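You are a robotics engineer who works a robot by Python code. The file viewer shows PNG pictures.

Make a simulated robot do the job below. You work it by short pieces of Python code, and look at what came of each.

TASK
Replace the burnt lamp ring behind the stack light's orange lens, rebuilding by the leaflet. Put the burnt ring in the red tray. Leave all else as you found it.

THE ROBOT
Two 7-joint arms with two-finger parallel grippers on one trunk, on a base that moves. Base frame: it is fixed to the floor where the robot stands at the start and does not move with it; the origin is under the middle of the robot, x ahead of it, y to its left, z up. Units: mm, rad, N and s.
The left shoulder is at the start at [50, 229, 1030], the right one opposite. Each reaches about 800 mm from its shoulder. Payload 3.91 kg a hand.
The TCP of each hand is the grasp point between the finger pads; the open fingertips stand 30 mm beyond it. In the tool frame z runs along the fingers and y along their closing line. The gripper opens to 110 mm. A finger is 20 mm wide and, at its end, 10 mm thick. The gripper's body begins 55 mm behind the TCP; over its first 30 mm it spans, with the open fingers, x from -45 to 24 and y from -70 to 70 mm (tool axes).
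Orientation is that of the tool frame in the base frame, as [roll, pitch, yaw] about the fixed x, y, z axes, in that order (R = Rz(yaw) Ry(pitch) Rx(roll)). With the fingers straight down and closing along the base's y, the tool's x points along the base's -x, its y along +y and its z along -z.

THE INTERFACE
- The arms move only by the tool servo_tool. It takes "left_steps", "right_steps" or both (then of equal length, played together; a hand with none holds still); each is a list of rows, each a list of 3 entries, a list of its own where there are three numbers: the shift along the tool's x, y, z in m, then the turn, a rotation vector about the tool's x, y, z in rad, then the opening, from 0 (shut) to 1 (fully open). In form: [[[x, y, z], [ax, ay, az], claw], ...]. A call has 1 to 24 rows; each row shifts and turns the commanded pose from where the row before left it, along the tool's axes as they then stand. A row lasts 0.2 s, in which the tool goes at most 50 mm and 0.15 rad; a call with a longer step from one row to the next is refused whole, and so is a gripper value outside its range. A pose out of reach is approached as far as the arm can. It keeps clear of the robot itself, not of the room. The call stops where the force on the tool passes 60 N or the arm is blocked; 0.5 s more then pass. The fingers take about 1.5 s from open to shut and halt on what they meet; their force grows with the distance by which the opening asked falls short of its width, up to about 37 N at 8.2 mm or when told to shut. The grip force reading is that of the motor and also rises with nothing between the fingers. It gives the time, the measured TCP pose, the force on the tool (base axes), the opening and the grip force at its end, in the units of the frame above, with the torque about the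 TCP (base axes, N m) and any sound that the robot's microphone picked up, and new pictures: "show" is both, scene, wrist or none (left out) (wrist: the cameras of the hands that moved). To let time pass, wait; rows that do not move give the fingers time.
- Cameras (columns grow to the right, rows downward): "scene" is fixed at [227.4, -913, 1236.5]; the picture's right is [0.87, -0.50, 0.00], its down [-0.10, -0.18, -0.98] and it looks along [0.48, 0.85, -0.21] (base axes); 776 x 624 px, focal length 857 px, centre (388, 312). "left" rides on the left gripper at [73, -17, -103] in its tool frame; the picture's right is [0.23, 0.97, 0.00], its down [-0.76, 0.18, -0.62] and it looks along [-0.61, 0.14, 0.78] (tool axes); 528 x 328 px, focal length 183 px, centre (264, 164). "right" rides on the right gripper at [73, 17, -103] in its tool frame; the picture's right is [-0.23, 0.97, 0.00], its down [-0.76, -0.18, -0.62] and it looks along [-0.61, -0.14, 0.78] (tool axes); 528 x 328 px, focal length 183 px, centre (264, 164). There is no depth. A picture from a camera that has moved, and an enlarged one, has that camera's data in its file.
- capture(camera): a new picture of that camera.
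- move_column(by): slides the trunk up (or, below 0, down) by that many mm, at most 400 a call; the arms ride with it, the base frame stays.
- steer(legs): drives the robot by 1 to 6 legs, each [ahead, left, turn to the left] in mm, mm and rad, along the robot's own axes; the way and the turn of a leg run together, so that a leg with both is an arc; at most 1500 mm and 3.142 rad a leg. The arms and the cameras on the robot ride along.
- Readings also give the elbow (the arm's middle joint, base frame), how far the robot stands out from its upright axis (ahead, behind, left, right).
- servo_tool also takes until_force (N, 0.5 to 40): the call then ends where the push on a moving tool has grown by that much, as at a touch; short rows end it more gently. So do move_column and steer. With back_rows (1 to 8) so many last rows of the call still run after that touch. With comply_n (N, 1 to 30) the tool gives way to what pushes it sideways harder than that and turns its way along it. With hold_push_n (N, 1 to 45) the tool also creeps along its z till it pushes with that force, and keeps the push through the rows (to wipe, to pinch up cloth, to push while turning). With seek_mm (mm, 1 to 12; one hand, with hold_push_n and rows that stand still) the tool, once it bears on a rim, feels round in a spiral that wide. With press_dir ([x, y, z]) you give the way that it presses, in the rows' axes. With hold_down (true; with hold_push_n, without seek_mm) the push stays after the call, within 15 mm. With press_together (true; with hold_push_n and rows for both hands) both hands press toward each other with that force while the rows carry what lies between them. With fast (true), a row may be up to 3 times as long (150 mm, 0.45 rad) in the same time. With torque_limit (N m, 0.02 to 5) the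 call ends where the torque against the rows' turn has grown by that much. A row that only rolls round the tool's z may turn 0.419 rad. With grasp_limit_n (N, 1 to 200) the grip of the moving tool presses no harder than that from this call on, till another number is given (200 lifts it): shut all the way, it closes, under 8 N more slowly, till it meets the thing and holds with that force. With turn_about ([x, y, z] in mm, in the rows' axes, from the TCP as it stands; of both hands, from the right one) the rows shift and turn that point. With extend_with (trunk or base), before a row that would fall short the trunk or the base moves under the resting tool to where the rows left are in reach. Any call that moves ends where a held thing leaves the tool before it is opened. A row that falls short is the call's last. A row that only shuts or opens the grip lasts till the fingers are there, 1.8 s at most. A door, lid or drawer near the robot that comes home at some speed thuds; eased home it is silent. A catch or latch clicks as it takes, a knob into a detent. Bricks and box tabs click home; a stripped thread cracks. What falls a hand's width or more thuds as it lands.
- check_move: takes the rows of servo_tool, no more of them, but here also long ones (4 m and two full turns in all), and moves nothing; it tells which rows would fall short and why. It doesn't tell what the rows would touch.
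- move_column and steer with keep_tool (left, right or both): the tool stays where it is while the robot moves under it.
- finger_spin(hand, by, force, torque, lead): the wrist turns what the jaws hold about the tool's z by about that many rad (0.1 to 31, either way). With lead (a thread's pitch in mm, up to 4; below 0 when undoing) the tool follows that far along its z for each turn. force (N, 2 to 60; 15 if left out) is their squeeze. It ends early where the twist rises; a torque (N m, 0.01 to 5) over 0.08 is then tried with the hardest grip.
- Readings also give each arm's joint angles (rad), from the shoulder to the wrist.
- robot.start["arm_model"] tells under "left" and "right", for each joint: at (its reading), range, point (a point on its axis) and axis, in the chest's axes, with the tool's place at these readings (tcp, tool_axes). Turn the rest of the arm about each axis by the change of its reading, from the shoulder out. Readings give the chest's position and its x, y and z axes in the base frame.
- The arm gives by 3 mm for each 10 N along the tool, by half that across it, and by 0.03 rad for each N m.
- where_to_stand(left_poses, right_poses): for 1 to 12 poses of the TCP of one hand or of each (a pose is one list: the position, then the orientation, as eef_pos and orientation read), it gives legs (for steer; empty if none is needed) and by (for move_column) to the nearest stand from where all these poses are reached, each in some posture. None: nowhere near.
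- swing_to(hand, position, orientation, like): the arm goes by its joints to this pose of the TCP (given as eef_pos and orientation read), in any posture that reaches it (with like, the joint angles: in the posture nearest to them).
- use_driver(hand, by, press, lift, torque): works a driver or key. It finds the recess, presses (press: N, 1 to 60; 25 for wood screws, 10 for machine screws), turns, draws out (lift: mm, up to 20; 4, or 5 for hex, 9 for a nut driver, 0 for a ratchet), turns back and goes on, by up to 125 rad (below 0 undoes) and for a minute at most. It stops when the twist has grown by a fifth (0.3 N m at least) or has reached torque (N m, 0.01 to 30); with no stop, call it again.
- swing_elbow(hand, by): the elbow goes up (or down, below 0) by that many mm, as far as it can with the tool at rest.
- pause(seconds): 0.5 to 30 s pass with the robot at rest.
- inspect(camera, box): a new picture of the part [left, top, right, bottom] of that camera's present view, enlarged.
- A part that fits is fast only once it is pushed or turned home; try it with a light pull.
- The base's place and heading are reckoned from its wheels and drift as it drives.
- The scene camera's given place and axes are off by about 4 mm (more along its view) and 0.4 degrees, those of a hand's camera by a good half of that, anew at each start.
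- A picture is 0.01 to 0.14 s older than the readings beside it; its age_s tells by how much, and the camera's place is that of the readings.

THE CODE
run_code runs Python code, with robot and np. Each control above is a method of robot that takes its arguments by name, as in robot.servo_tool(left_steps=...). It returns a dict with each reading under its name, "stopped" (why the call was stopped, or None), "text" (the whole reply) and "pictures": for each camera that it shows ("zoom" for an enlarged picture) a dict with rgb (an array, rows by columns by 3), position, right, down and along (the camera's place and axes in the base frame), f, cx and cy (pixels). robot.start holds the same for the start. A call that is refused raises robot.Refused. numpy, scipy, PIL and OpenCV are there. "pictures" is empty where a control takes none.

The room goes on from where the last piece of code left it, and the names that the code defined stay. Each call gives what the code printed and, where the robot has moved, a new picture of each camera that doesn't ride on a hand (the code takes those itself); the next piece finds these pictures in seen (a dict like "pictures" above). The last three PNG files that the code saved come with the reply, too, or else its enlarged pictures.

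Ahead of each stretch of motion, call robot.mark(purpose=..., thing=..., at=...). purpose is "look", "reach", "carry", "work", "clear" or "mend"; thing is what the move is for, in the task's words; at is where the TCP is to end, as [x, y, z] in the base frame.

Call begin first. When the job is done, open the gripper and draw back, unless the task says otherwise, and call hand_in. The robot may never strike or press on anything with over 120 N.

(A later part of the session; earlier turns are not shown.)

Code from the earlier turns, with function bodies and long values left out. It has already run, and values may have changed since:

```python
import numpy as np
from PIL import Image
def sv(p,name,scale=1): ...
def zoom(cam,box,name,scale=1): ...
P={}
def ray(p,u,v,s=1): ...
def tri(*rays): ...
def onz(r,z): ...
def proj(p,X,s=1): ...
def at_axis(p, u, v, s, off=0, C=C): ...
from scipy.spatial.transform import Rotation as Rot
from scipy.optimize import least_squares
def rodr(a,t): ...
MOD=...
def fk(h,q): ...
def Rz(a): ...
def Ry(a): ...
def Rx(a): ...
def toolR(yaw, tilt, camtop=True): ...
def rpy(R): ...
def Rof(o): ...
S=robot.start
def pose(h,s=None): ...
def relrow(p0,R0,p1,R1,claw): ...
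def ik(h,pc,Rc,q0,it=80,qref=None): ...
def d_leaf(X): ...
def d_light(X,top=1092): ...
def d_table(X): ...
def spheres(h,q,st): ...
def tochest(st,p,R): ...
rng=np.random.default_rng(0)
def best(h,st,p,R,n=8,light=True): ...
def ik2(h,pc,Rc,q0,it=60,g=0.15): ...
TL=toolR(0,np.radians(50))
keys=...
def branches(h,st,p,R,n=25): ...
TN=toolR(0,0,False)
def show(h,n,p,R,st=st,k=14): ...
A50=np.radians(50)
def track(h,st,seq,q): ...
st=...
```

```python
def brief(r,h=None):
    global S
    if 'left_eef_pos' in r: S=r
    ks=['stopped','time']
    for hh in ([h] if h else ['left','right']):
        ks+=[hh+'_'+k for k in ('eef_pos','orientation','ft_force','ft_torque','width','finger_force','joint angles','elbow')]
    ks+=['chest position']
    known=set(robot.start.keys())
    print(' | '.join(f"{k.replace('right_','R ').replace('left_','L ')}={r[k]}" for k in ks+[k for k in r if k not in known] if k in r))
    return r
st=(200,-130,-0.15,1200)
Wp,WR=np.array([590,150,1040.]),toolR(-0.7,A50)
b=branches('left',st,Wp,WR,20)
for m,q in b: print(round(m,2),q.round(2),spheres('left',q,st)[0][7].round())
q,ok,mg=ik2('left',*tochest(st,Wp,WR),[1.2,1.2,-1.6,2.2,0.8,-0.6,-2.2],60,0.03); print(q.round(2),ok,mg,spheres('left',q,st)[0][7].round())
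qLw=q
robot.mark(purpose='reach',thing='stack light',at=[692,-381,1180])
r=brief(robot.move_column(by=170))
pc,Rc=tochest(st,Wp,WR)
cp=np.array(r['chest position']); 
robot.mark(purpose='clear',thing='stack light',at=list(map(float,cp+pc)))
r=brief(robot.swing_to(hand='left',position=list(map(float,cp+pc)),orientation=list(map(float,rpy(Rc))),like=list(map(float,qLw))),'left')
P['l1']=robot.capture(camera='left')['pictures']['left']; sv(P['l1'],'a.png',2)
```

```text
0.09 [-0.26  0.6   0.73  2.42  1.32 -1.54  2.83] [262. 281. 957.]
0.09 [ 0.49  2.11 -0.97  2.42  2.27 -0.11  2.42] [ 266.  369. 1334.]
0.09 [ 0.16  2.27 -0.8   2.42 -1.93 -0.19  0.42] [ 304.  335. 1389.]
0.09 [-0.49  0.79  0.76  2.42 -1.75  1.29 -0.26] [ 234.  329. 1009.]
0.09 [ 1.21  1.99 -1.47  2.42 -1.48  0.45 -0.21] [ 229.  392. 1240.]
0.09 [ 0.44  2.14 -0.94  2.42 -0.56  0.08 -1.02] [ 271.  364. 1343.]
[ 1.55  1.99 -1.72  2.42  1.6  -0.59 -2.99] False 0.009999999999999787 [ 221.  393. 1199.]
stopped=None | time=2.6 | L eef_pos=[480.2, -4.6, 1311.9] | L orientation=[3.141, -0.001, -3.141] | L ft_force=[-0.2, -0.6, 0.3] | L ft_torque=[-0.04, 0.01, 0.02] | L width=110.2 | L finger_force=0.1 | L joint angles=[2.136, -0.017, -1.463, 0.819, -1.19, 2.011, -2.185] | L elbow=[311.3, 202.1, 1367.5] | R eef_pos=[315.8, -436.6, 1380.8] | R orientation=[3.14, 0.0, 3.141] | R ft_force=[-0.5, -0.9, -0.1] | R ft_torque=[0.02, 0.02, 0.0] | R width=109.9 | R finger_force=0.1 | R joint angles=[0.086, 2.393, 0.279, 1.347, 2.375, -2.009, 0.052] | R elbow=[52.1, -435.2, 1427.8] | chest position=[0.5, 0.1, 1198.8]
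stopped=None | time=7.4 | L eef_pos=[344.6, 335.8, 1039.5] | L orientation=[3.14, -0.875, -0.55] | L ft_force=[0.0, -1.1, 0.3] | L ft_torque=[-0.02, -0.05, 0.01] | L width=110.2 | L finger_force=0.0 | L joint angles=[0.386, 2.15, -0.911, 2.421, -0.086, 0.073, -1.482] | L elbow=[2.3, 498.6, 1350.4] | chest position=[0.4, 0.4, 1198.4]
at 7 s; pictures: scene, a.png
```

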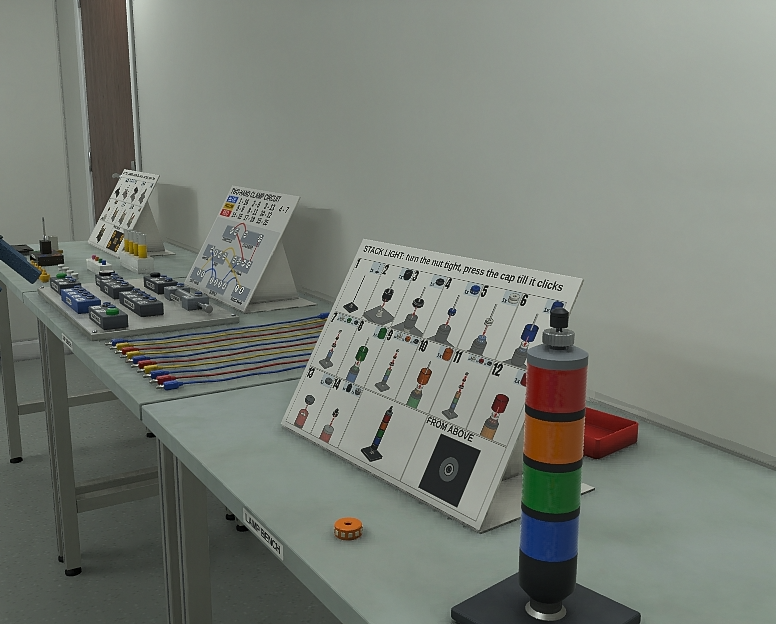

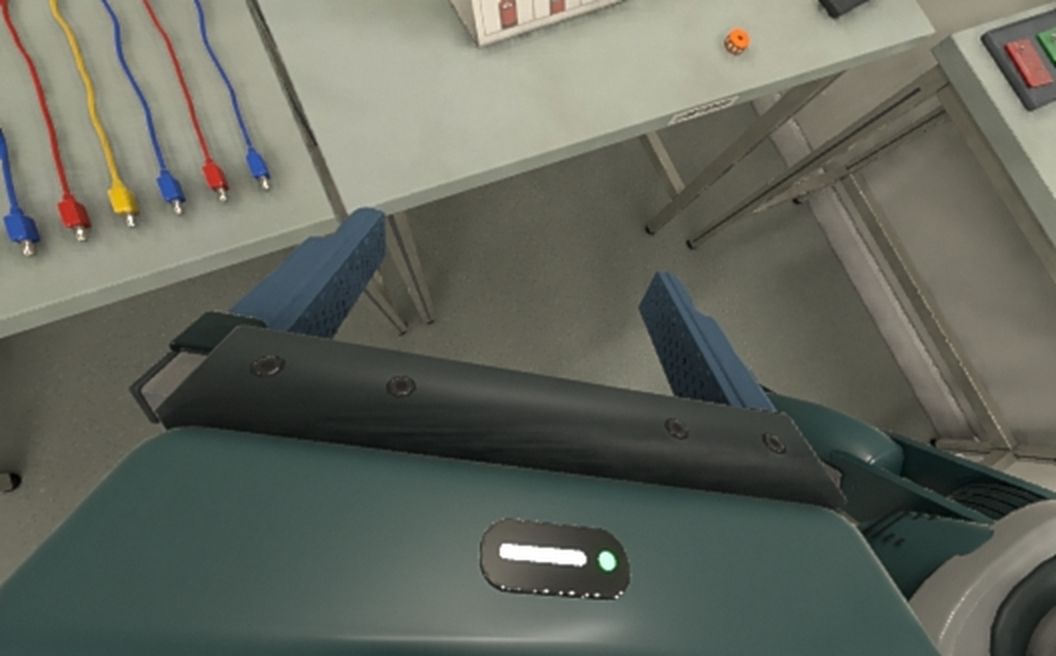

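```python
x0,y0,h0=S['robot x, y, heading']; dth=-0.15-h0
d=Rz(-(h0+dth/2))@np.array([200-x0,-130-y0,0])
robot.mark(purpose='reach',thing='cap',at=[692,-381,1170])
r=brief(robot.steer(legs=[[float(d[0]),float(d[1]),float(dth)]])); print(r['robot x, y, heading'],r['stands out'])
if r['stopped'] is None:
    r=brief(robot.swing_to(hand='right',position=[692,-381,1175],orientation=list(map(float,rpy(TN))),like=[1.98,0.56,-1.71,1.33,1.9,-1.75,0.63]),'right')
P['r2']=robot.capture(camera='right')['pictures']['right']; sv(P['r2'],'a.png',2)
P['l2']=robot.capture(camera='left')['pictures']['left']; sv(P['l2'],'b.png',2)
```

```text
stopped=None | time=9.4 | L eef_pos=[590.2, 144.7, 1038.2] | L orientation=[3.14, -0.869, -0.711] | L ft_force=[-0.1, 0.1, 0.8] | L ft_torque=[-0.01, 0.01, 0.01] | L width=110.2 | L finger_force=0.1 | L joint angles=[0.372, 2.159, -0.897, 2.421, -0.082, 0.075, -1.477] | L elbow=[279.3, 359.9, 1350.9] | R eef_pos=[439.7, -610.9, 1382.6] | R orientation=[3.142, 0.001, 2.982] | R ft_force=[0.7, -0.2, 0.4] | R ft_torque=[0.03, -0.02, -0.01] | R width=109.9 | R finger_force=0.0 | R joint angles=[0.084, 2.393, 0.286, 1.344, 2.374, -2.012, 0.054] | R elbow=[176.7, -567.1, 1430.3] | chest position=[197.2, -130.6, 1199.5]
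[193.0, -128.9, -0.164] [403.0, 295.0, 563.0, 506.0]
stopped=None | time=14.6 | R eef_pos=[692.6, -382.1, 1176.1] | R orientation=[-3.142, 0.004, 3.141] | R ft_force=[-0.5, -0.5, 0.1] | R ft_torque=[0.02, -0.03, 0.0] | R width=109.9 | R finger_force=0.0 | R joint angles=[1.944, 0.522, -1.634, 1.306, 1.852, -1.772, 0.646] | R elbow=[447.3, -544.4, 1299.7] | chest position=[197.1, -130.6, 1199.2]
at 15 s; pictures: scene, a.png, b.png
```

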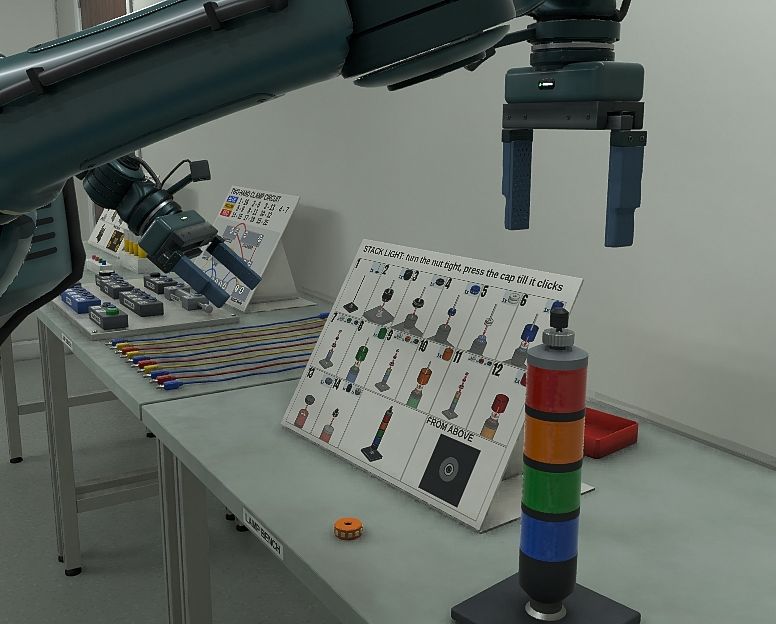

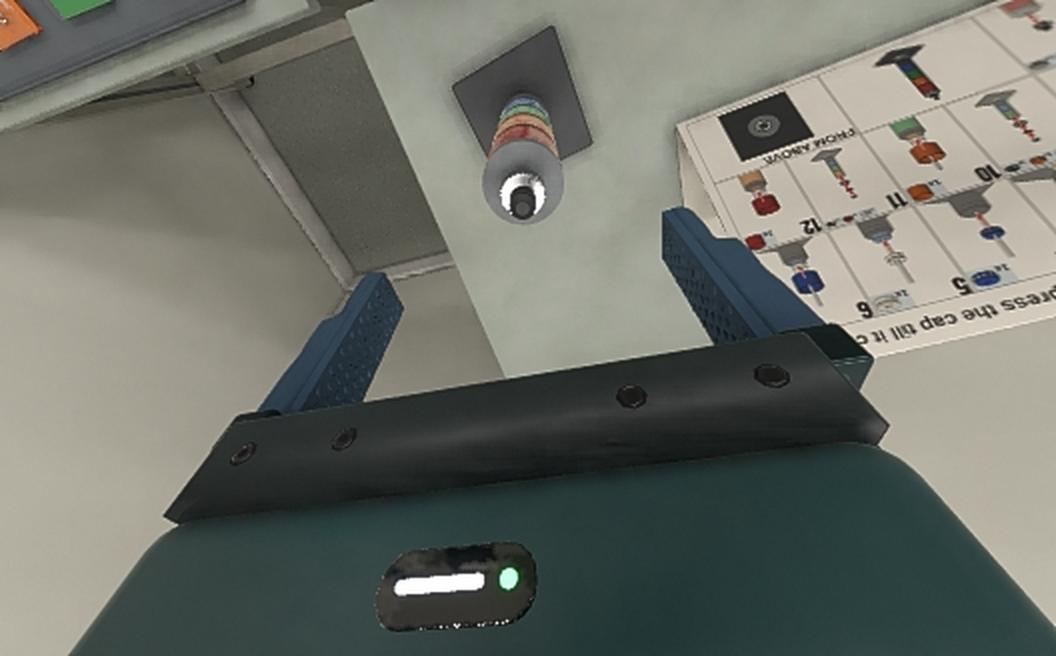

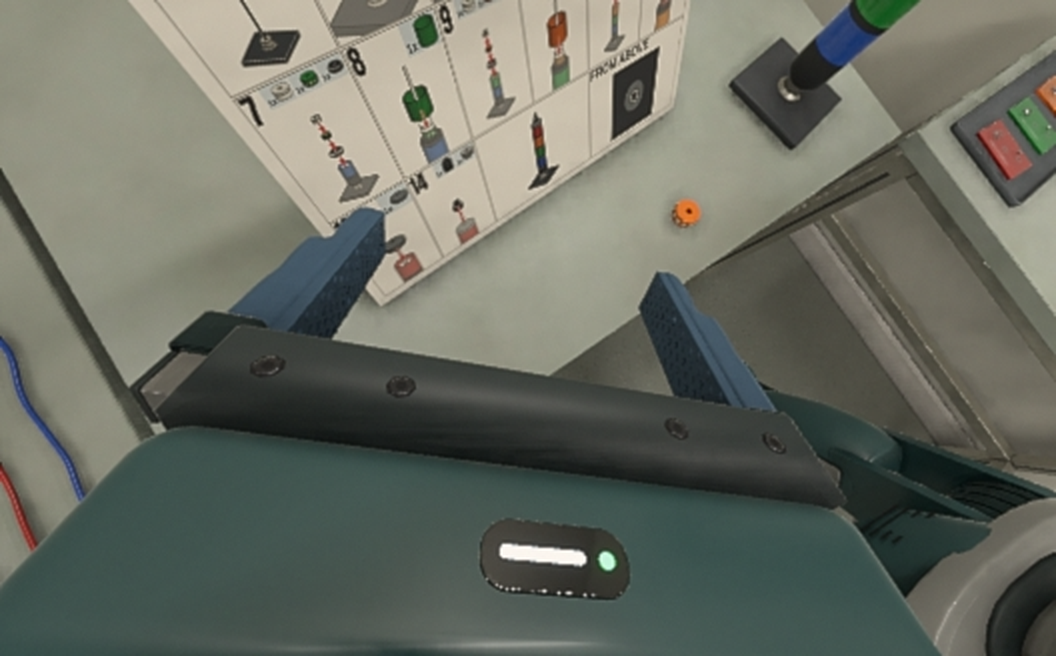

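```python
P['s2']=zoom('scene',[480,190,660,335],'a.png',1.5)
P['r2z']=zoom('right',[218,65,306,120],'b.png',2)
P['r2b']=zoom('right',[180,5,340,105],'c.png',2)
print(tri(ray(P['s_top'],623,131,1.5),ray(P['r2'],523,203,2)))
```

```text
(array([ 686.9, -383.3, 1090.9]), [4.2, 4.2])
at 15 s; pictures: a.png, b.png, c.png
```

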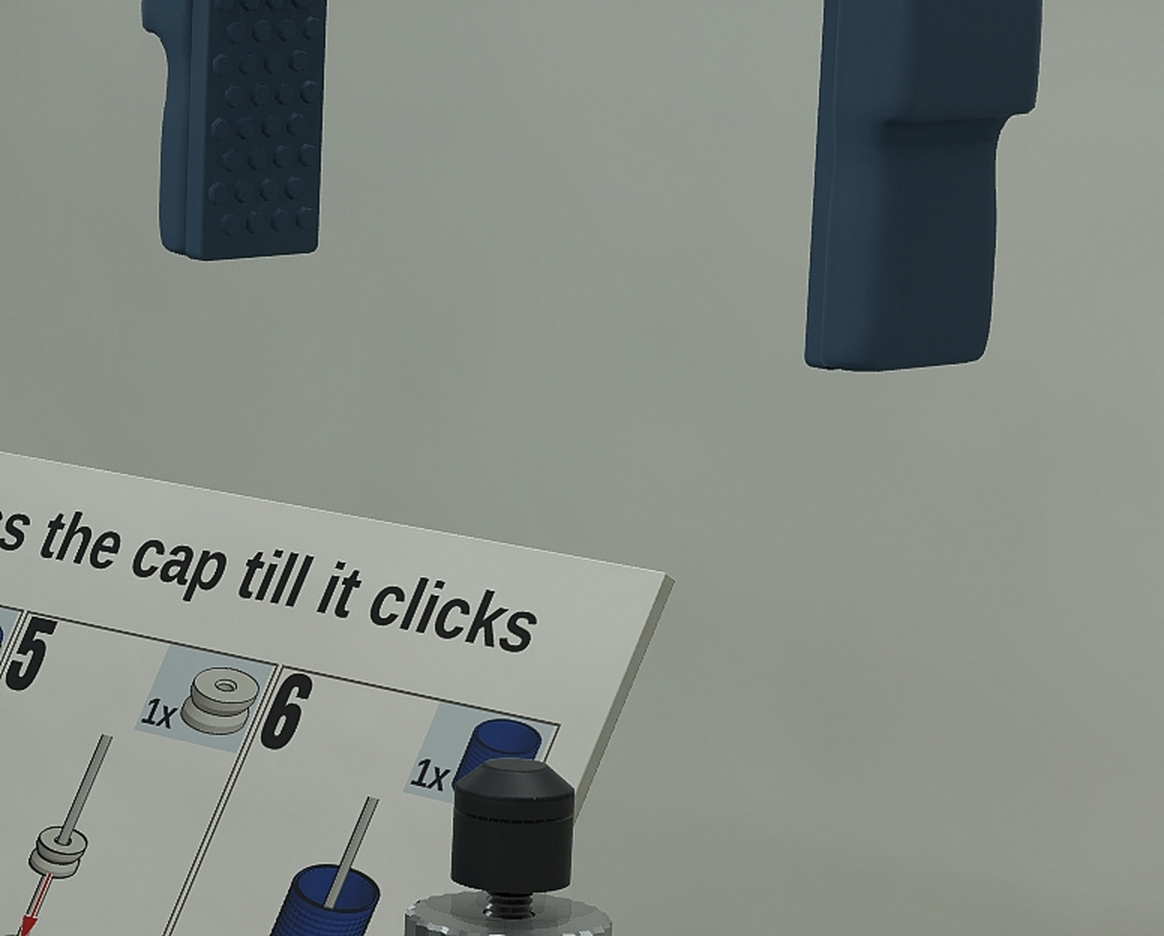

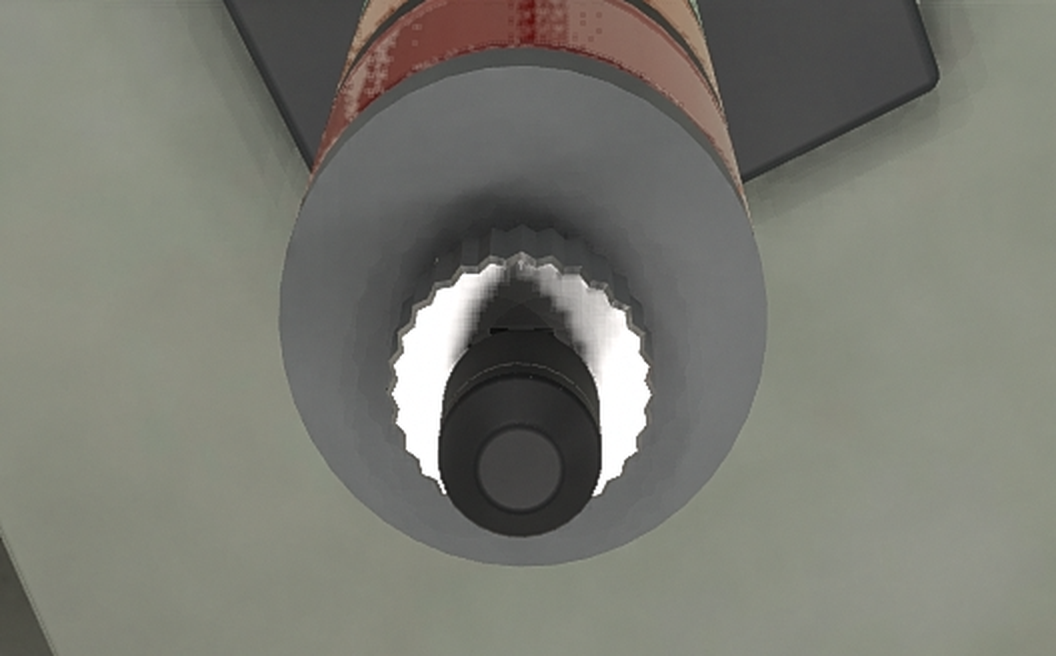

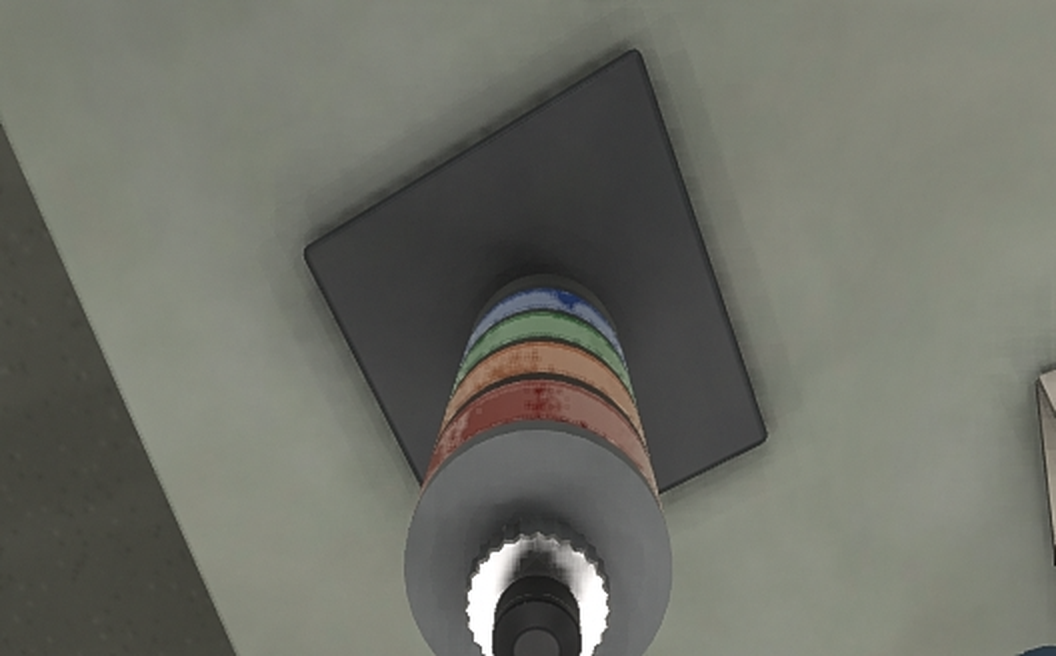

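```python
from PIL import ImageDraw
def overlay(p,pts,name,s=2,lines=(),col=(255,255,0),r=2):
    im=Image.fromarray(np.asarray(p['rgb']).astype(np.uint8)); im=im.resize((int(im.width*s),int(im.height*s)),Image.LANCZOS)
    d=ImageDraw.Draw(im)
    for X in pts:
        u,v=proj(p,X,s); d.ellipse([u-r,v-r,u+r,v+r],outline=col)
    for L in lines:
        d.line([tuple(x) for x in proj(p,np.array(L),s)],fill=col,width=1)
    im.save(name)
def fingerlines(p,R,w):
    return [[p+R@np.array(c) for c in ((-10,sg*w/2,0),(-10,sg*w/2,30),(10,sg*w/2,30),(10,sg*w/2,0))] for sg in (-1,1)]
p,R=pose('right')
fl=fingerlines(p,R,109.9)
overlay(P['s2'],[],'a.png',1.5,fl)
print([proj(P['s2'],np.array(l),1.5).round(1) for l in fl])
P['r2f1']=robot.inspect(camera='right',box=[150,120,238,175])['pictures']['zoom']; overlay(P['r2f1'],[],'b.png',2,fl)
P['r2f2']=robot.inspect(camera='right',box=[300,92,388,147])['pictures']['zoom']; overlay(P['r2f2'],[],'c.png',2,fl)
print(proj(P['r2f1'],np.array(fl[0]),2).round(1),proj(P['r2f2'],np.array(fl[1]),2).round(1))
pz=P['r2f1']; print(R.T@(pz['position']-p),R.T@pz['right'],R.T@pz['down'],R.T@pz['along'])
```

```text
[array([[918.7, 134.1],
       [904.9, 388.7],
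       [778.1, 401.2],
       [790.8, 142.8]]), array([[321.5,  67.2],
       [314.4, 290.6],
       [195.9, 300.2],
       [202. ,  73.9]])]
[[548.8 734.6]
 [664.7 458.3]
 [544.1 235.5]
 [395.4 497.1]] [[512.3 752.6]
 [364.8 497.1]
 [361.5 222.8]
 [524.1 448.9]]
[  73.90191323   19.09771246 -102.48865595] [-2.29326155e-01  9.73336115e-01  1.13784881e-04] [-0.76269783 -0.17959641 -0.6213274 ] [-0.60475475 -0.14255896  0.78356728]
at 15 s; pictures: a.png, b.png, c.png
```

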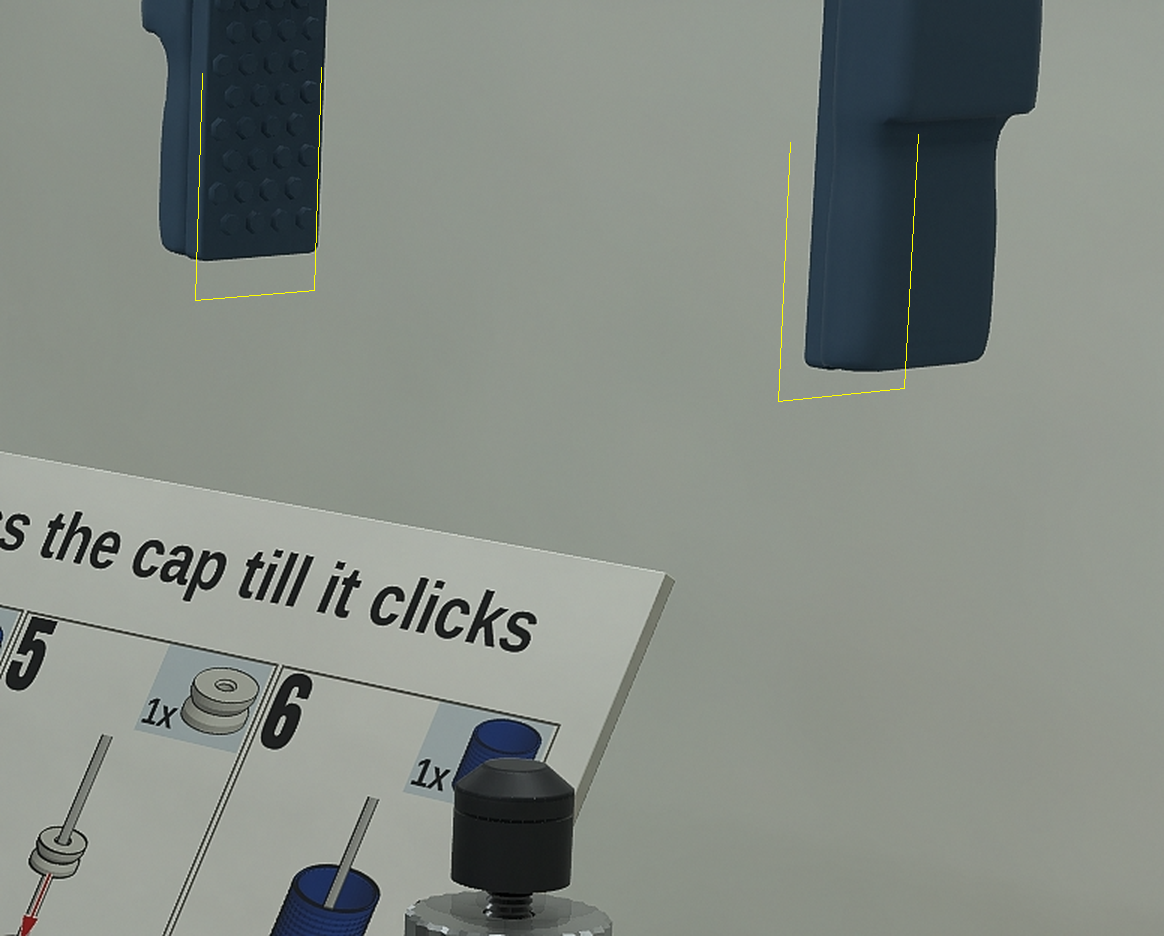

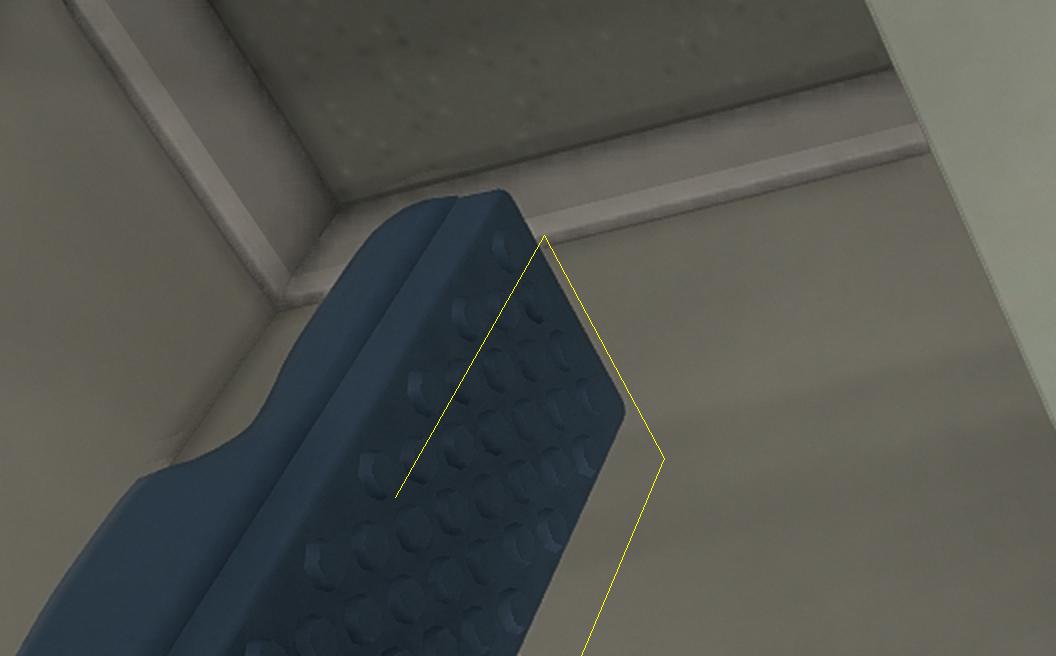

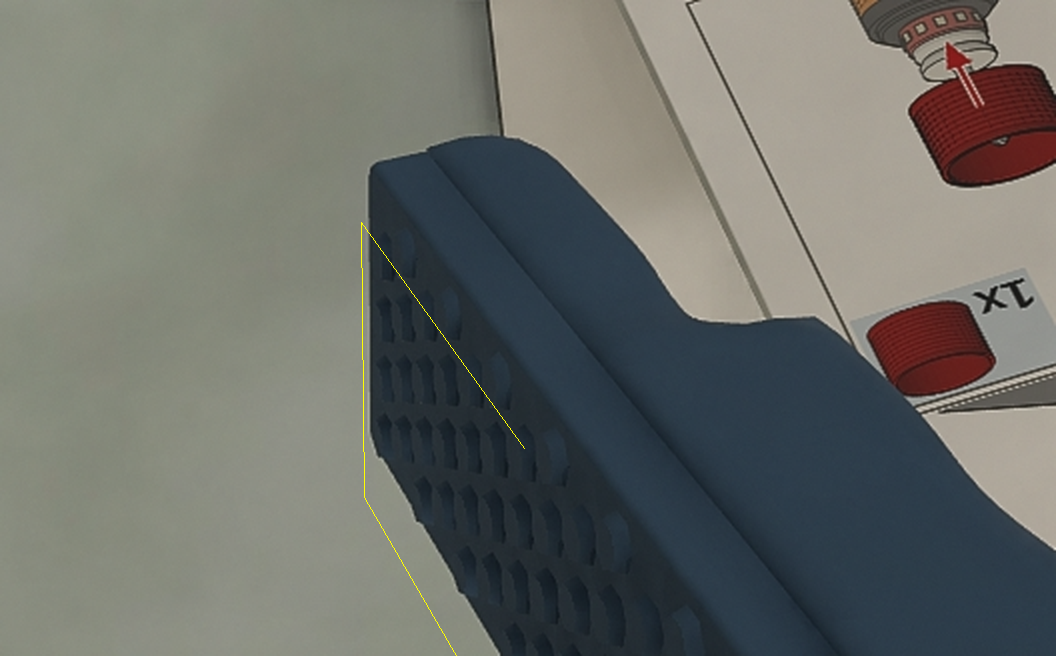

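```python
P['l2a']=zoom('left',[330,0,450,80],'a.png',2)
P['l2b']=zoom('left',[290,70,400,140],'b.png',2)
P['s2l']=zoom('scene',[140,200,290,320],'c.png',1.5)
NOM={'right':np.array([73,17,-103.]),'left':np.array([73,-17,-103.])}
def camR(h):
    sg=1 if h=='right' else -1
    al=np.array([-73,-17*sg,94.5]); 
    return None
for k,h,s in (('r0','right',robot.start),('l0','left',robot.start),('r2','right',S),('l2','left',S)):
    p,R=pose(h,s); c=P[k]; print(k,(R.T@(c['position']-p)).round(2),(R.T@c['right']).round(4),(R.T@c['along']).round(4))
def fkpose(h,s):
    p,R,_,_=fk(h,s[h+'_joint angles']); A=np.array(s['chest axes']).T
    return np.array(s['chest position'])+A@p,A@R
for h in ('right','left'): print(fkpose(h,S)[0].round(1),rpy(fkpose(h,S)[1]).round(4),S[h+'_eef_pos'],S[h+'_orientation'])
print(S['chest axes'])
```

```text
r0 [  71.41   17.8  -104.51] [-0.2284  0.9735 -0.002 ] [-0.6071 -0.1409  0.7821]
l0 [  73.91  -18.   -102.24] [0.2281 0.9736 0.0024] [-0.6086  0.1407  0.781 ]
r2 [  73.9    19.1  -102.49] [-2.293e-01  9.733e-01  1.000e-04] [-0.6048 -0.1426  0.7836]
l2 [  72.85  -18.92 -102.83] [0.2263 0.9741 0.0011] [-0.6066  0.14    0.7826]
[ 691.1 -381.2 1175.5] [-3.1415e+00  1.9000e-03  3.1385e+00] [692.6, -382.1, 1176.1] [-3.142, 0.004, 3.141]
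[ 590.3  145.8 1039.2] [ 3.141  -0.8687 -0.7106] [590.3, 144.6, 1038.4] [3.14, -0.869, -0.711]
[[0.9873, -0.1588, 0.0001], [0.1588, 0.9873, 0.0001], [-0.0001, -0.0001, 1.0]]
at 15 s; pictures: a.png, b.png, c.png
```

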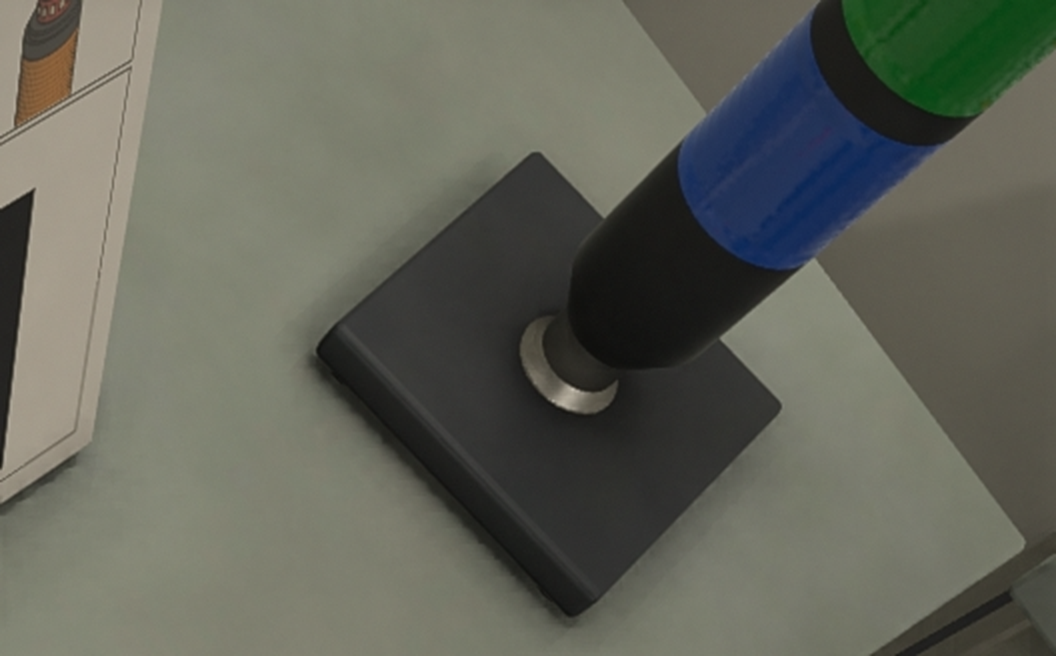

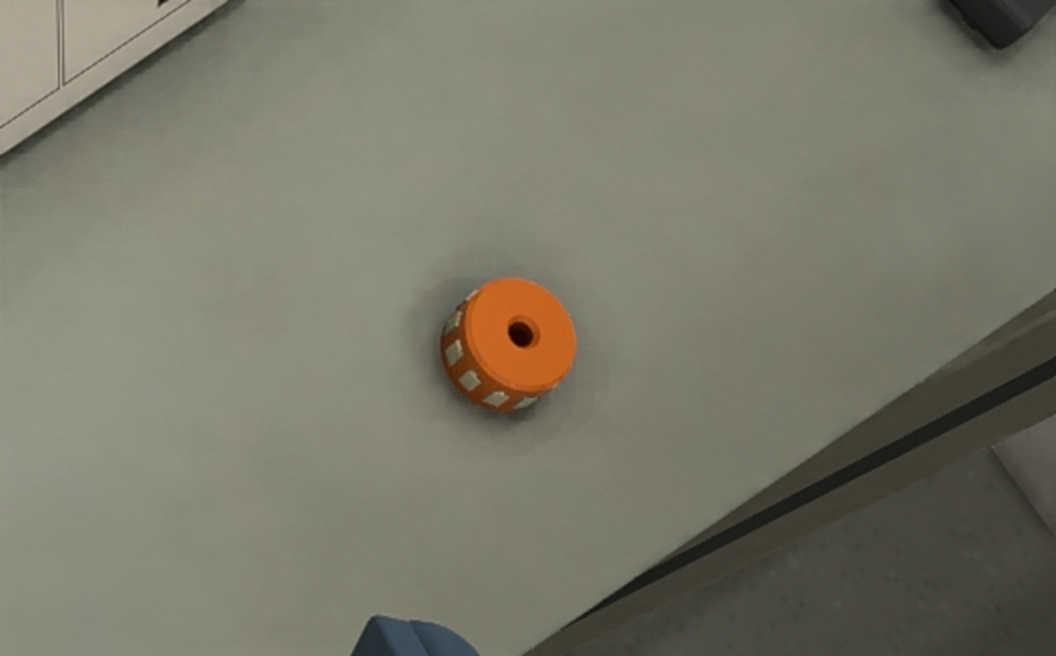

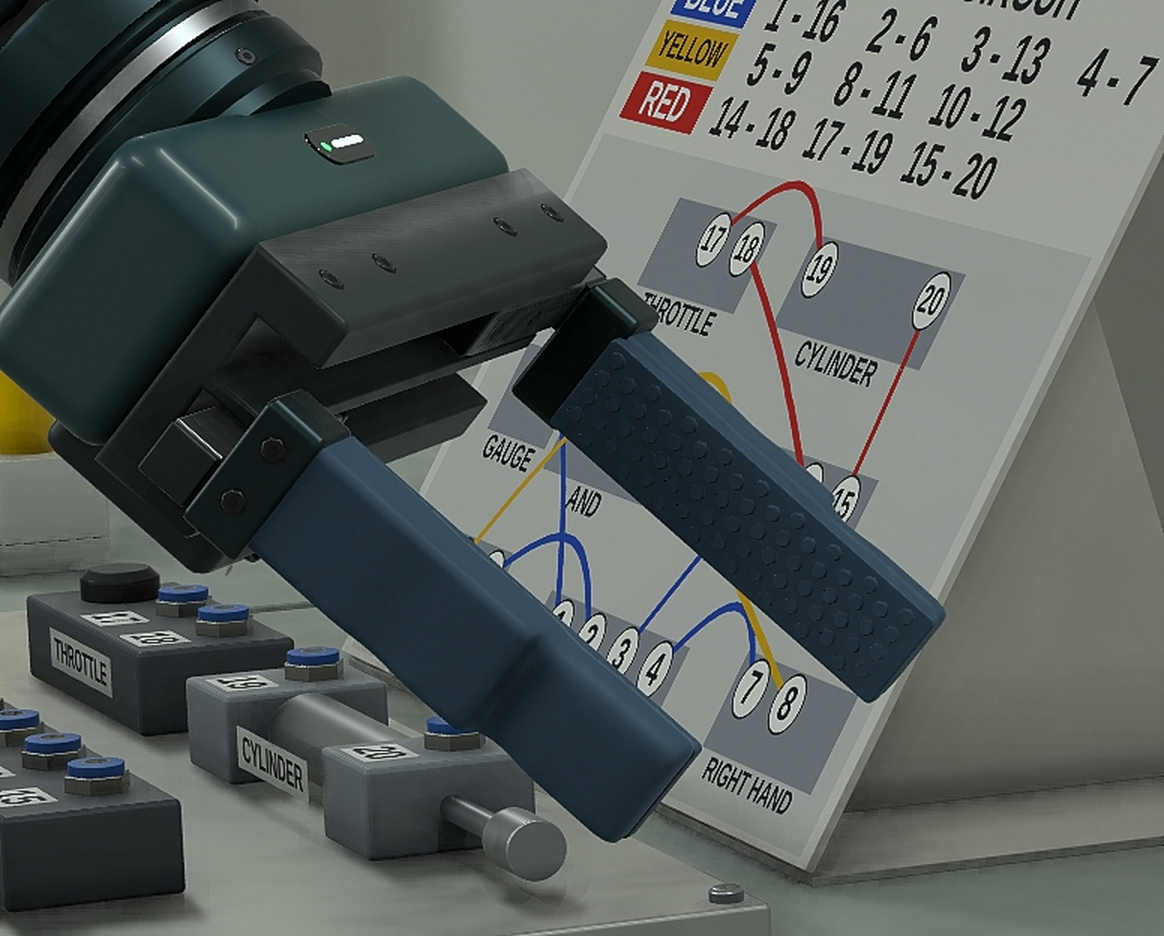

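```python
def nomcam(h):
    sg=1 if h=='right' else -1
    al=np.array([-0.6068,-0.1412*sg,0.7822]); al/=np.linalg.norm(al)
    ri=np.array([-0.2270*sg,0.9739,0]); ri-=al*(ri@al); ri/=np.linalg.norm(ri)
    return np.stack([ri,np.cross(al,ri),al],1)
def handpose(h,s,c=None):
    ps=[];Rs=[]
    for p,R in (pose(h,s),fkpose(h,s)): ps.append(p);Rs.append(R)
    if c is not None:
        R=np.stack([c['right'],c['down'],c['along']],1)@nomcam(h).T; ps.append(np.array(c['position'])-R@NOM[h]); Rs.append(R)
    return np.mean(ps,0),Rot.from_matrix(np.array(Rs)).mean().as_matrix(),ps
S2=S
HP={'r0':handpose('right',robot.start,P['r0']),'l0':handpose('left',robot.start,P['l0']),'r2':handpose('right',S2,P['r2']),'l2':handpose('left',S2,P['l2'])}
for k in HP: print(k,np.round(HP[k][2],1).tolist())
# observations: (picture, scale, view, point, u, v, sigma px)
OBS=[('s_ring',1.5,'s','ring',562,388,2),('s_top',1.5,'s','cap',623,131,2),('s_low',1.5,'s','fl',559,864,2),('s_low',1.5,'s','NL',57,858,5),('s_low',1.5,'s','FR',1064,882,5),
('s2',1.5,'s',('r2',1,1),202,261,2),('s2',1.5,'s',('r2',-1,1),318,252,2),('s2',1.5,'s',('r2',1,-1),805,367,2),
('s2l',1.5,'s',('l2',1,-1),941,622,3),('s2l',1.5,'s',('l2',-1,-1),872,706,3),('s2l',1.5,'s',('l2',1,1),704,747,4),
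('r2z',2,'r2','cap',519,468,2),('r2b',2,'r2','NL',637,48,3),('r2b',2,'r2','FL',768,438,3),('r2b',2,'r2','NR',303,250,3),
('r2f1',2,'r2',('r2',1,-1),505,185,4),('r2f1',2,'r2',('r2',-1,-1),628,412,4),('r2f2',2,'r2',('r2',1,1),369,163,4),('r2f2',2,'r2',('r2',-1,1),372,442,4),
('l2a',2,'l2','FL',333,326,4),('l2a',2,'l2','FR',536,150,3),('l2a',2,'l2','NR',783,407,3),('l2a',2,'l2','NL',595,600,4),('l2a',2,'l2','fl',569,365,2),('l2b',2,'l2','ring',523,332,2),('l2b',2,'l2',('l2',1,1),376,614,4),
('l_ring',2,'l0','ring',393,374,2),('l_ring',2,'l0',('l0',1,-1),364,336,4),('l_ring',2,'l0',('l0',-1,-1),366,546,4),
('l_base',2,'l0','NL',569,112,3),('l_base',2,'l0','FL',672,339,3),('l_base',2,'l0','NR',303,114,3),('l_base',2,'l0','fl',498,238,2),
('r_base',2,'r0','NL',596,217,3),('r_base',2,'r0','FL',670,415,3),('r_base',2,'r0','NR',332,317,3),('r_base',2,'r0','fl',507,373,3)]
def rv(v): return Rot.from_rotvec(v).as_matrix()
def unpack(x):
    return dict(sc=x[0:6],right=x[6:12],left=x[12:18],odo=x[18:21],fg=x[21:24],ax=x[24:26],zc=x[26],zp=x[27],ang=x[28],half=x[29],ring=x[30:33],hp=x[33:].reshape(-1,6))
def odo(U,p,R):
    A=Rz(U['odo'][2]); c=np.array([690,-380,0.]); return A@(p-c)+c+np.r_[U['odo'][:2],0],A@R
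def hand(U,k):
    i=list(HP).index(k); p,R=HP[k][0]+U['hp'][i,:3],rv(U['hp'][i,3:])@HP[k][1]
    return odo(U,p,R) if k[1]=='0' else (p,R)
def campose(U,v):
    if v=='s':
        c=P['s0']; return odo(U,np.array(c['position'])+U['sc'][:3],rv(U['sc'][3:])@np.stack([c['right'],c['down'],c['along']],1))
    h='right' if v[0]=='r' else 'left'; p,R=hand(U,v)
    return p+R@(NOM[h]+U[h][:3]),R@rv(U[h][3:])@nomcam(h)
def point(U,n):
    if isinstance(n,tuple):
        p,R=hand(U,n[0]); w=n[3] if len(n)>3 else 110
        return p+R@np.array([n[1]*(10+U['fg'][0]),n[2]*(w/2+U['fg'][1]),30+U['fg'][2]])
    if n=='ring': return U['ring']
    if n=='cap': return np.r_[U['ax'],U['zc']]
    if n=='fl': return np.r_[U['ax'],U['zp']]
    sx,sy={'NL':(-1,1),'FL':(1,1),'NR':(-1,-1),'FR':(1,-1)}[n]
    return np.r_[U['ax'],U['zp']-0.5]+Rz(U['ang'])@np.array([sx,sy,0])*U['half']
def resid(x):
    U=unpack(x); r=[]
    for k,s,v,n,u,vv,sg in OBS:
        o,A=campose(U,v); X=A.T@(point(U,n)-o); c=P[k]
        r+=[((X[0]/X[2]*c['f']+c['cx'])*s-u)/sg,((X[1]/X[2]*c['f']+c['cy'])*s-vv)/sg]
    r+=list(U['sc']/[4,5,4,.006,.006,.006])+list(U['right']/[2,2,2,.004,.004,.004])+list(U['left']/[2,2,2,.004,.004,.004])+list(U['odo']/[10,10,.012])+list((U['fg']-[0,1,0])/[.5,1,.5])+list((U['hp']/[.5,.5,.5,.0012,.0012,.0012]).ravel())
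    return np.array(r)
x0=np.zeros(33+6*len(HP)); x0[24:33]=[692,-381,1090,813,.2,59,615,-144,818]
sol=least_squares(resid,x0,x_scale='jac'); U=unpack(sol.x); sd=unpack(np.sqrt(np.diag(np.linalg.inv(sol.jac.T@sol.jac))))
print(sol.cost*2,len(sol.fun)-len(x0))
for k in U: print(k,np.round(U[k],4),'+-',np.round(sd[k],3) if k!='hp' else '')
print(sol.fun[:2*len(OBS)].round(1))
p,R=hand(U,'r2'); print('hand',p,'cap in tool',R.T@(point(U,'cap')-p))
```

```text
r0 [[314.6, -436.4, 1212.2], [315.3, -436.2, 1211.4], [316.2, -435.6, 1213.7]]
l0 [[481.3, -4.3, 1142.9], [480.9, -4.3, 1141.6], [480.6, -5.4, 1142.3]]
r2 [[692.6, -382.1, 1176.1], [691.1, -381.2, 1175.5], [691.4, -380.2, 1175.4]]
l2 [[590.3, 144.6, 1038.4], [590.3, 145.8, 1039.2], [591.7, 146.1, 1038.2]]
39.458382151164514 65
sc [ 3.1983e+00  6.4492e+00 -6.8530e-01 -7.8000e-03  1.9000e-03 -1.8000e-03] +- [2.310e+00 2.069e+00 1.532e+00 1.000e-03 2.000e-03 3.000e-03]
right [-2.2030e+00  2.4326e+00  1.0960e-01  1.2000e-03 -2.4000e-03 -1.0000e-04] +- [0.405 0.375 0.718 0.002 0.002 0.002]
left [ 3.7300e-02  1.8248e+00 -2.8301e+00 -7.0000e-04 -2.3000e-03 -2.2000e-03] +- [0.489 0.383 0.778 0.002 0.002 0.002]
odo [-3.8429 -0.5672 -0.0064] +- [1.43  1.111 0.003]
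fg [-0.1501  0.9922  0.085 ] +- [0.111 0.206 0.451]
ax [ 690.9174 -381.0255] +- [0.513 0.531]
zc 1086.3934 +- 0.629
zp 811.7313 +- 1.013
ang 0.2111 +- 0.004
half 59.3874 +- 0.238
ring [ 617.5878 -143.1619  812.1258] +- [0.553 0.606 0.808]
hp [[-4.770e-02 -5.970e-02 -6.230e-02 -2.000e-04  3.000e-04 -1.000e-04]
 [-1.190e-02 -6.200e-03  4.680e-02 -1.000e-04  1.000e-04 -0.000e+00]
 [ 1.731e-01 -5.750e-02 -1.121e-01  1.000e-04 -5.000e-04 -1.000e-04]
 [-1.635e-01  5.890e-02  1.383e-01  1.000e-04  2.000e-04 -3.000e-04]] +- 
[ 0.2 -0.   0.4 -0.1 -0.6  0.4  0.1 -0.9 -0.2 -0.  -0.3  0.2  0.   0.1
 -0.1 -0.2 -0.7  0.4 -0.  -0.2  1.   0.2  0.1 -0.4  0.4  0.1 -0.   0.8
 -0.3  0.3  0.1  0.6 -0.1 -0.   0.2  0.1 -0.2 -0.2  0.1 -0.2  0.  -0.6
  0.5 -0.2  0.5  0.  -1.   0.4  0.3  0.5  0.1 -0.3  0.3  0.  -0.  -0.4
 -0.   0.6 -2.6  1.5  0.   0.4 -0.4 -0.5  1.6 -1.   0.5  1.3  0.1 -0.5
 -0.4  0.4 -0.6 -1.7]
hand [ 691.87937516 -381.22089183 1175.5531964 ] cap in tool [ 1.23601802  0.15266291 89.15650567]
at 15 s; pictures: none, as the robot has not moved
```

```python
import copy
CMD={'right':(np.array([692,-381,1175.]),TN.copy()),'left':(np.array([590.6,145.5,1038.6]),HP['l2'][1].copy())}
CLAW={'right':1.0,'left':1.0}
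LOG=[]
def sm(t): t=np.clip(t,0,1); return t*t*(3-2*t)
def trap(t,a=0.25):
    t=np.clip(t,0,1); v=1/(1-a)
    return np.where(t<a,v*t*t/(2*a),np.where(t>1-a,1-v*(1-t)**2/(2*a),v*(t-a/2)))
def slerp(R0,R1,s): return R0@Rot.from_rotvec(Rot.from_matrix(R0.T@R1).as_rotvec()*s).as_matrix()
def path(a,p1,R1=None,n=8,w=None,wh=(0,1),wz=(0,1),wr=(0,1),ww=(0,1),f=trap):
    # a=(p,R,claw) start; returns list of (p,R,claw)
    p0,R0,c0=a; p1=np.asarray(p1,float); R1=R0 if R1 is None else R1; c1=c0 if w is None else w/110.
    out=[]
    for i in range(1,n+1):
        t=i/n; g=lambda W: float(f((t-W[0])/(W[1]-W[0])))
        p=np.r_[p0[:2]+(p1[:2]-p0[:2])*g(wh),p0[2]+(p1[2]-p0[2])*g(wz)]
        out.append((p,slerp(R0,R1,g(wr)),c0+(c1-c0)*float(np.clip((t-ww[0])/(ww[1]-ww[0]),0,1))))
    return out
lin=lambda t: np.clip(t,0,1)
def cur(h='right'): return (CMD[h][0].copy(),CMD[h][1].copy(),CLAW[h])
def mkrows(h,pl):
    p,R=CMD[h]; rows=[]
    for p1,R1,c in pl:
        rows.append(relrow(p,R,p1,R1,min(1,max(0,c)))); p,R=p1,R1
    return rows
def est(h,r=None,c=None):
    p,R,_=handpose(h,r or S,c); return p,R
def run(h,pl,check=True,quiet=False,**kw):
    global S
    rows=mkrows(h,pl)
    assert len(rows)<=24,len(rows)
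    mx=max(np.linalg.norm(x[0]) for x in rows); mr=max(np.linalg.norm(x[1]) for x in rows)
    assert mx<=0.05 and mr<=0.42,(mx,mr)
    if check:
        t=robot.check_move(**{h+'_steps':rows})['text']
        if 'every row is in reach' not in t: raise RuntimeError(t)
    r=robot.servo_tool(**{h+'_steps':rows},**kw); S=r
    c=robot.capture(camera=h)['pictures'][h]; P['last_'+h]=c
    p,R=est(h,r,c)
    CLAW[h]=pl[-1][2]
    free=r['stopped'] is None and not any(k in kw for k in ('hold_push_n','comply_n'))
    CMD[h]=(pl[-1][0].copy(),pl[-1][1].copy()) if free else (p,R)
    LOG.append((h,pl[-1],p,R,r['stopped']))
    ex={k:r[k] for k in r if k not in robot.start}
    print(f"t={r['time']} stop={r['stopped']} p={p.round(1)} dp={(p-pl[-1][0]).round(1)} dR={Rot.from_matrix(R@pl[-1][1].T).as_rotvec().round(4)} F={r[h+'_ft_force']} T={r[h+'_ft_torque']} w={r[h+'_width']} g={r[h+'_finger_force']} chest={r['chest position']} q={r[h+'_joint angles']} {ex if ex else ''}")
    return r
UC=copy.deepcopy(U)
def cal(c,cam,hp=None):
    c=dict(c)
    if cam=='scene': o,A=campose(UC,'s')
    else:
        p,R=hp if hp is not None else est(cam,S,c)
        o,A=p+R@(NOM[cam]+UC[cam][:3]),R@rv(UC[cam][3:])@nomcam(cam)
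    c.update(position=o,right=A[:,0],down=A[:,1],along=A[:,2]); return c
def look(cam,X,half,name=None,s=1.5,hp=None):
    # enlarged, calibrated picture round the point X, half = half width in mm
    full=cal(P['s0'] if cam=='scene' else robot.capture(camera=cam)['pictures'][cam],cam,hp)
    u,v=proj(full,X); H,W=full['rgb'].shape[:2]
    hw=half/((np.asarray(X)-full['position'])@full['along'])*full['f']; hh=hw*H/W
    u=np.clip(u,hw,W-hw); v=np.clip(v,hh,H-hh)
    z=robot.inspect(camera=cam,box=[int(u-hw),int(v-hh),int(u+hw),int(v+hh)])['pictures']['zoom']
    z=cal(z,cam,hp)
    if name: sv(z,name,s)
    return z
def circ(c,r,z=None,n=60):
    c=np.asarray(c,float); z=c[2] if z is None else z
    a=np.linspace(0,2*np.pi,n); return np.stack([c[0]+r*np.cos(a),c[1]+r*np.sin(a),np.full(n,z)],1)
AX=np.array([690.9,-381.0]); ZT=800.1
robot.mark(purpose='reach',thing='cap',at=[*AX,1102])
r=run('right',path(cur(),[*AX,1102],n=8,w=30,ww=(0,0.75)))
p,R=est('right',S,P['last_right'])
fl=fingerlines(p,R,r['right_width']+2)
zs=look('scene',[*AX,1080],45); overlay(zs,[],'a.png',1.5,fl+[circ(AX,7.5,1071.7),circ(AX,13,1067.2),circ(AX,25,1049.7),circ(AX,25,1041.5)])
zr=look('right',[*AX,1080],36); overlay(zr,[[*AX,1086.4]],'b.png',2,fl+[circ(AX,13,1067.2),circ(AX,25,1049.7)])
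```

```text
t=16.6 stop=None p=[ 691.6 -381.2 1101.1] dp=[ 0.7 -0.2 -0.9] dR=[ 0.0007 -0.0039 -0.0026] F=[-0.1, 1.0, 0.8] T=[-0.04, -0.01, 0.03] w=30.0 g=0.0 chest=[197.2, -130.6, 1199.2] q=[1.817, 0.571, -1.656, 1.417, 1.766, -1.646, 0.689] {"right joints allow a turn about the tool's z of": [2.269, -3.665]}
at 17 s; pictures: scene, a.png, b.png
```

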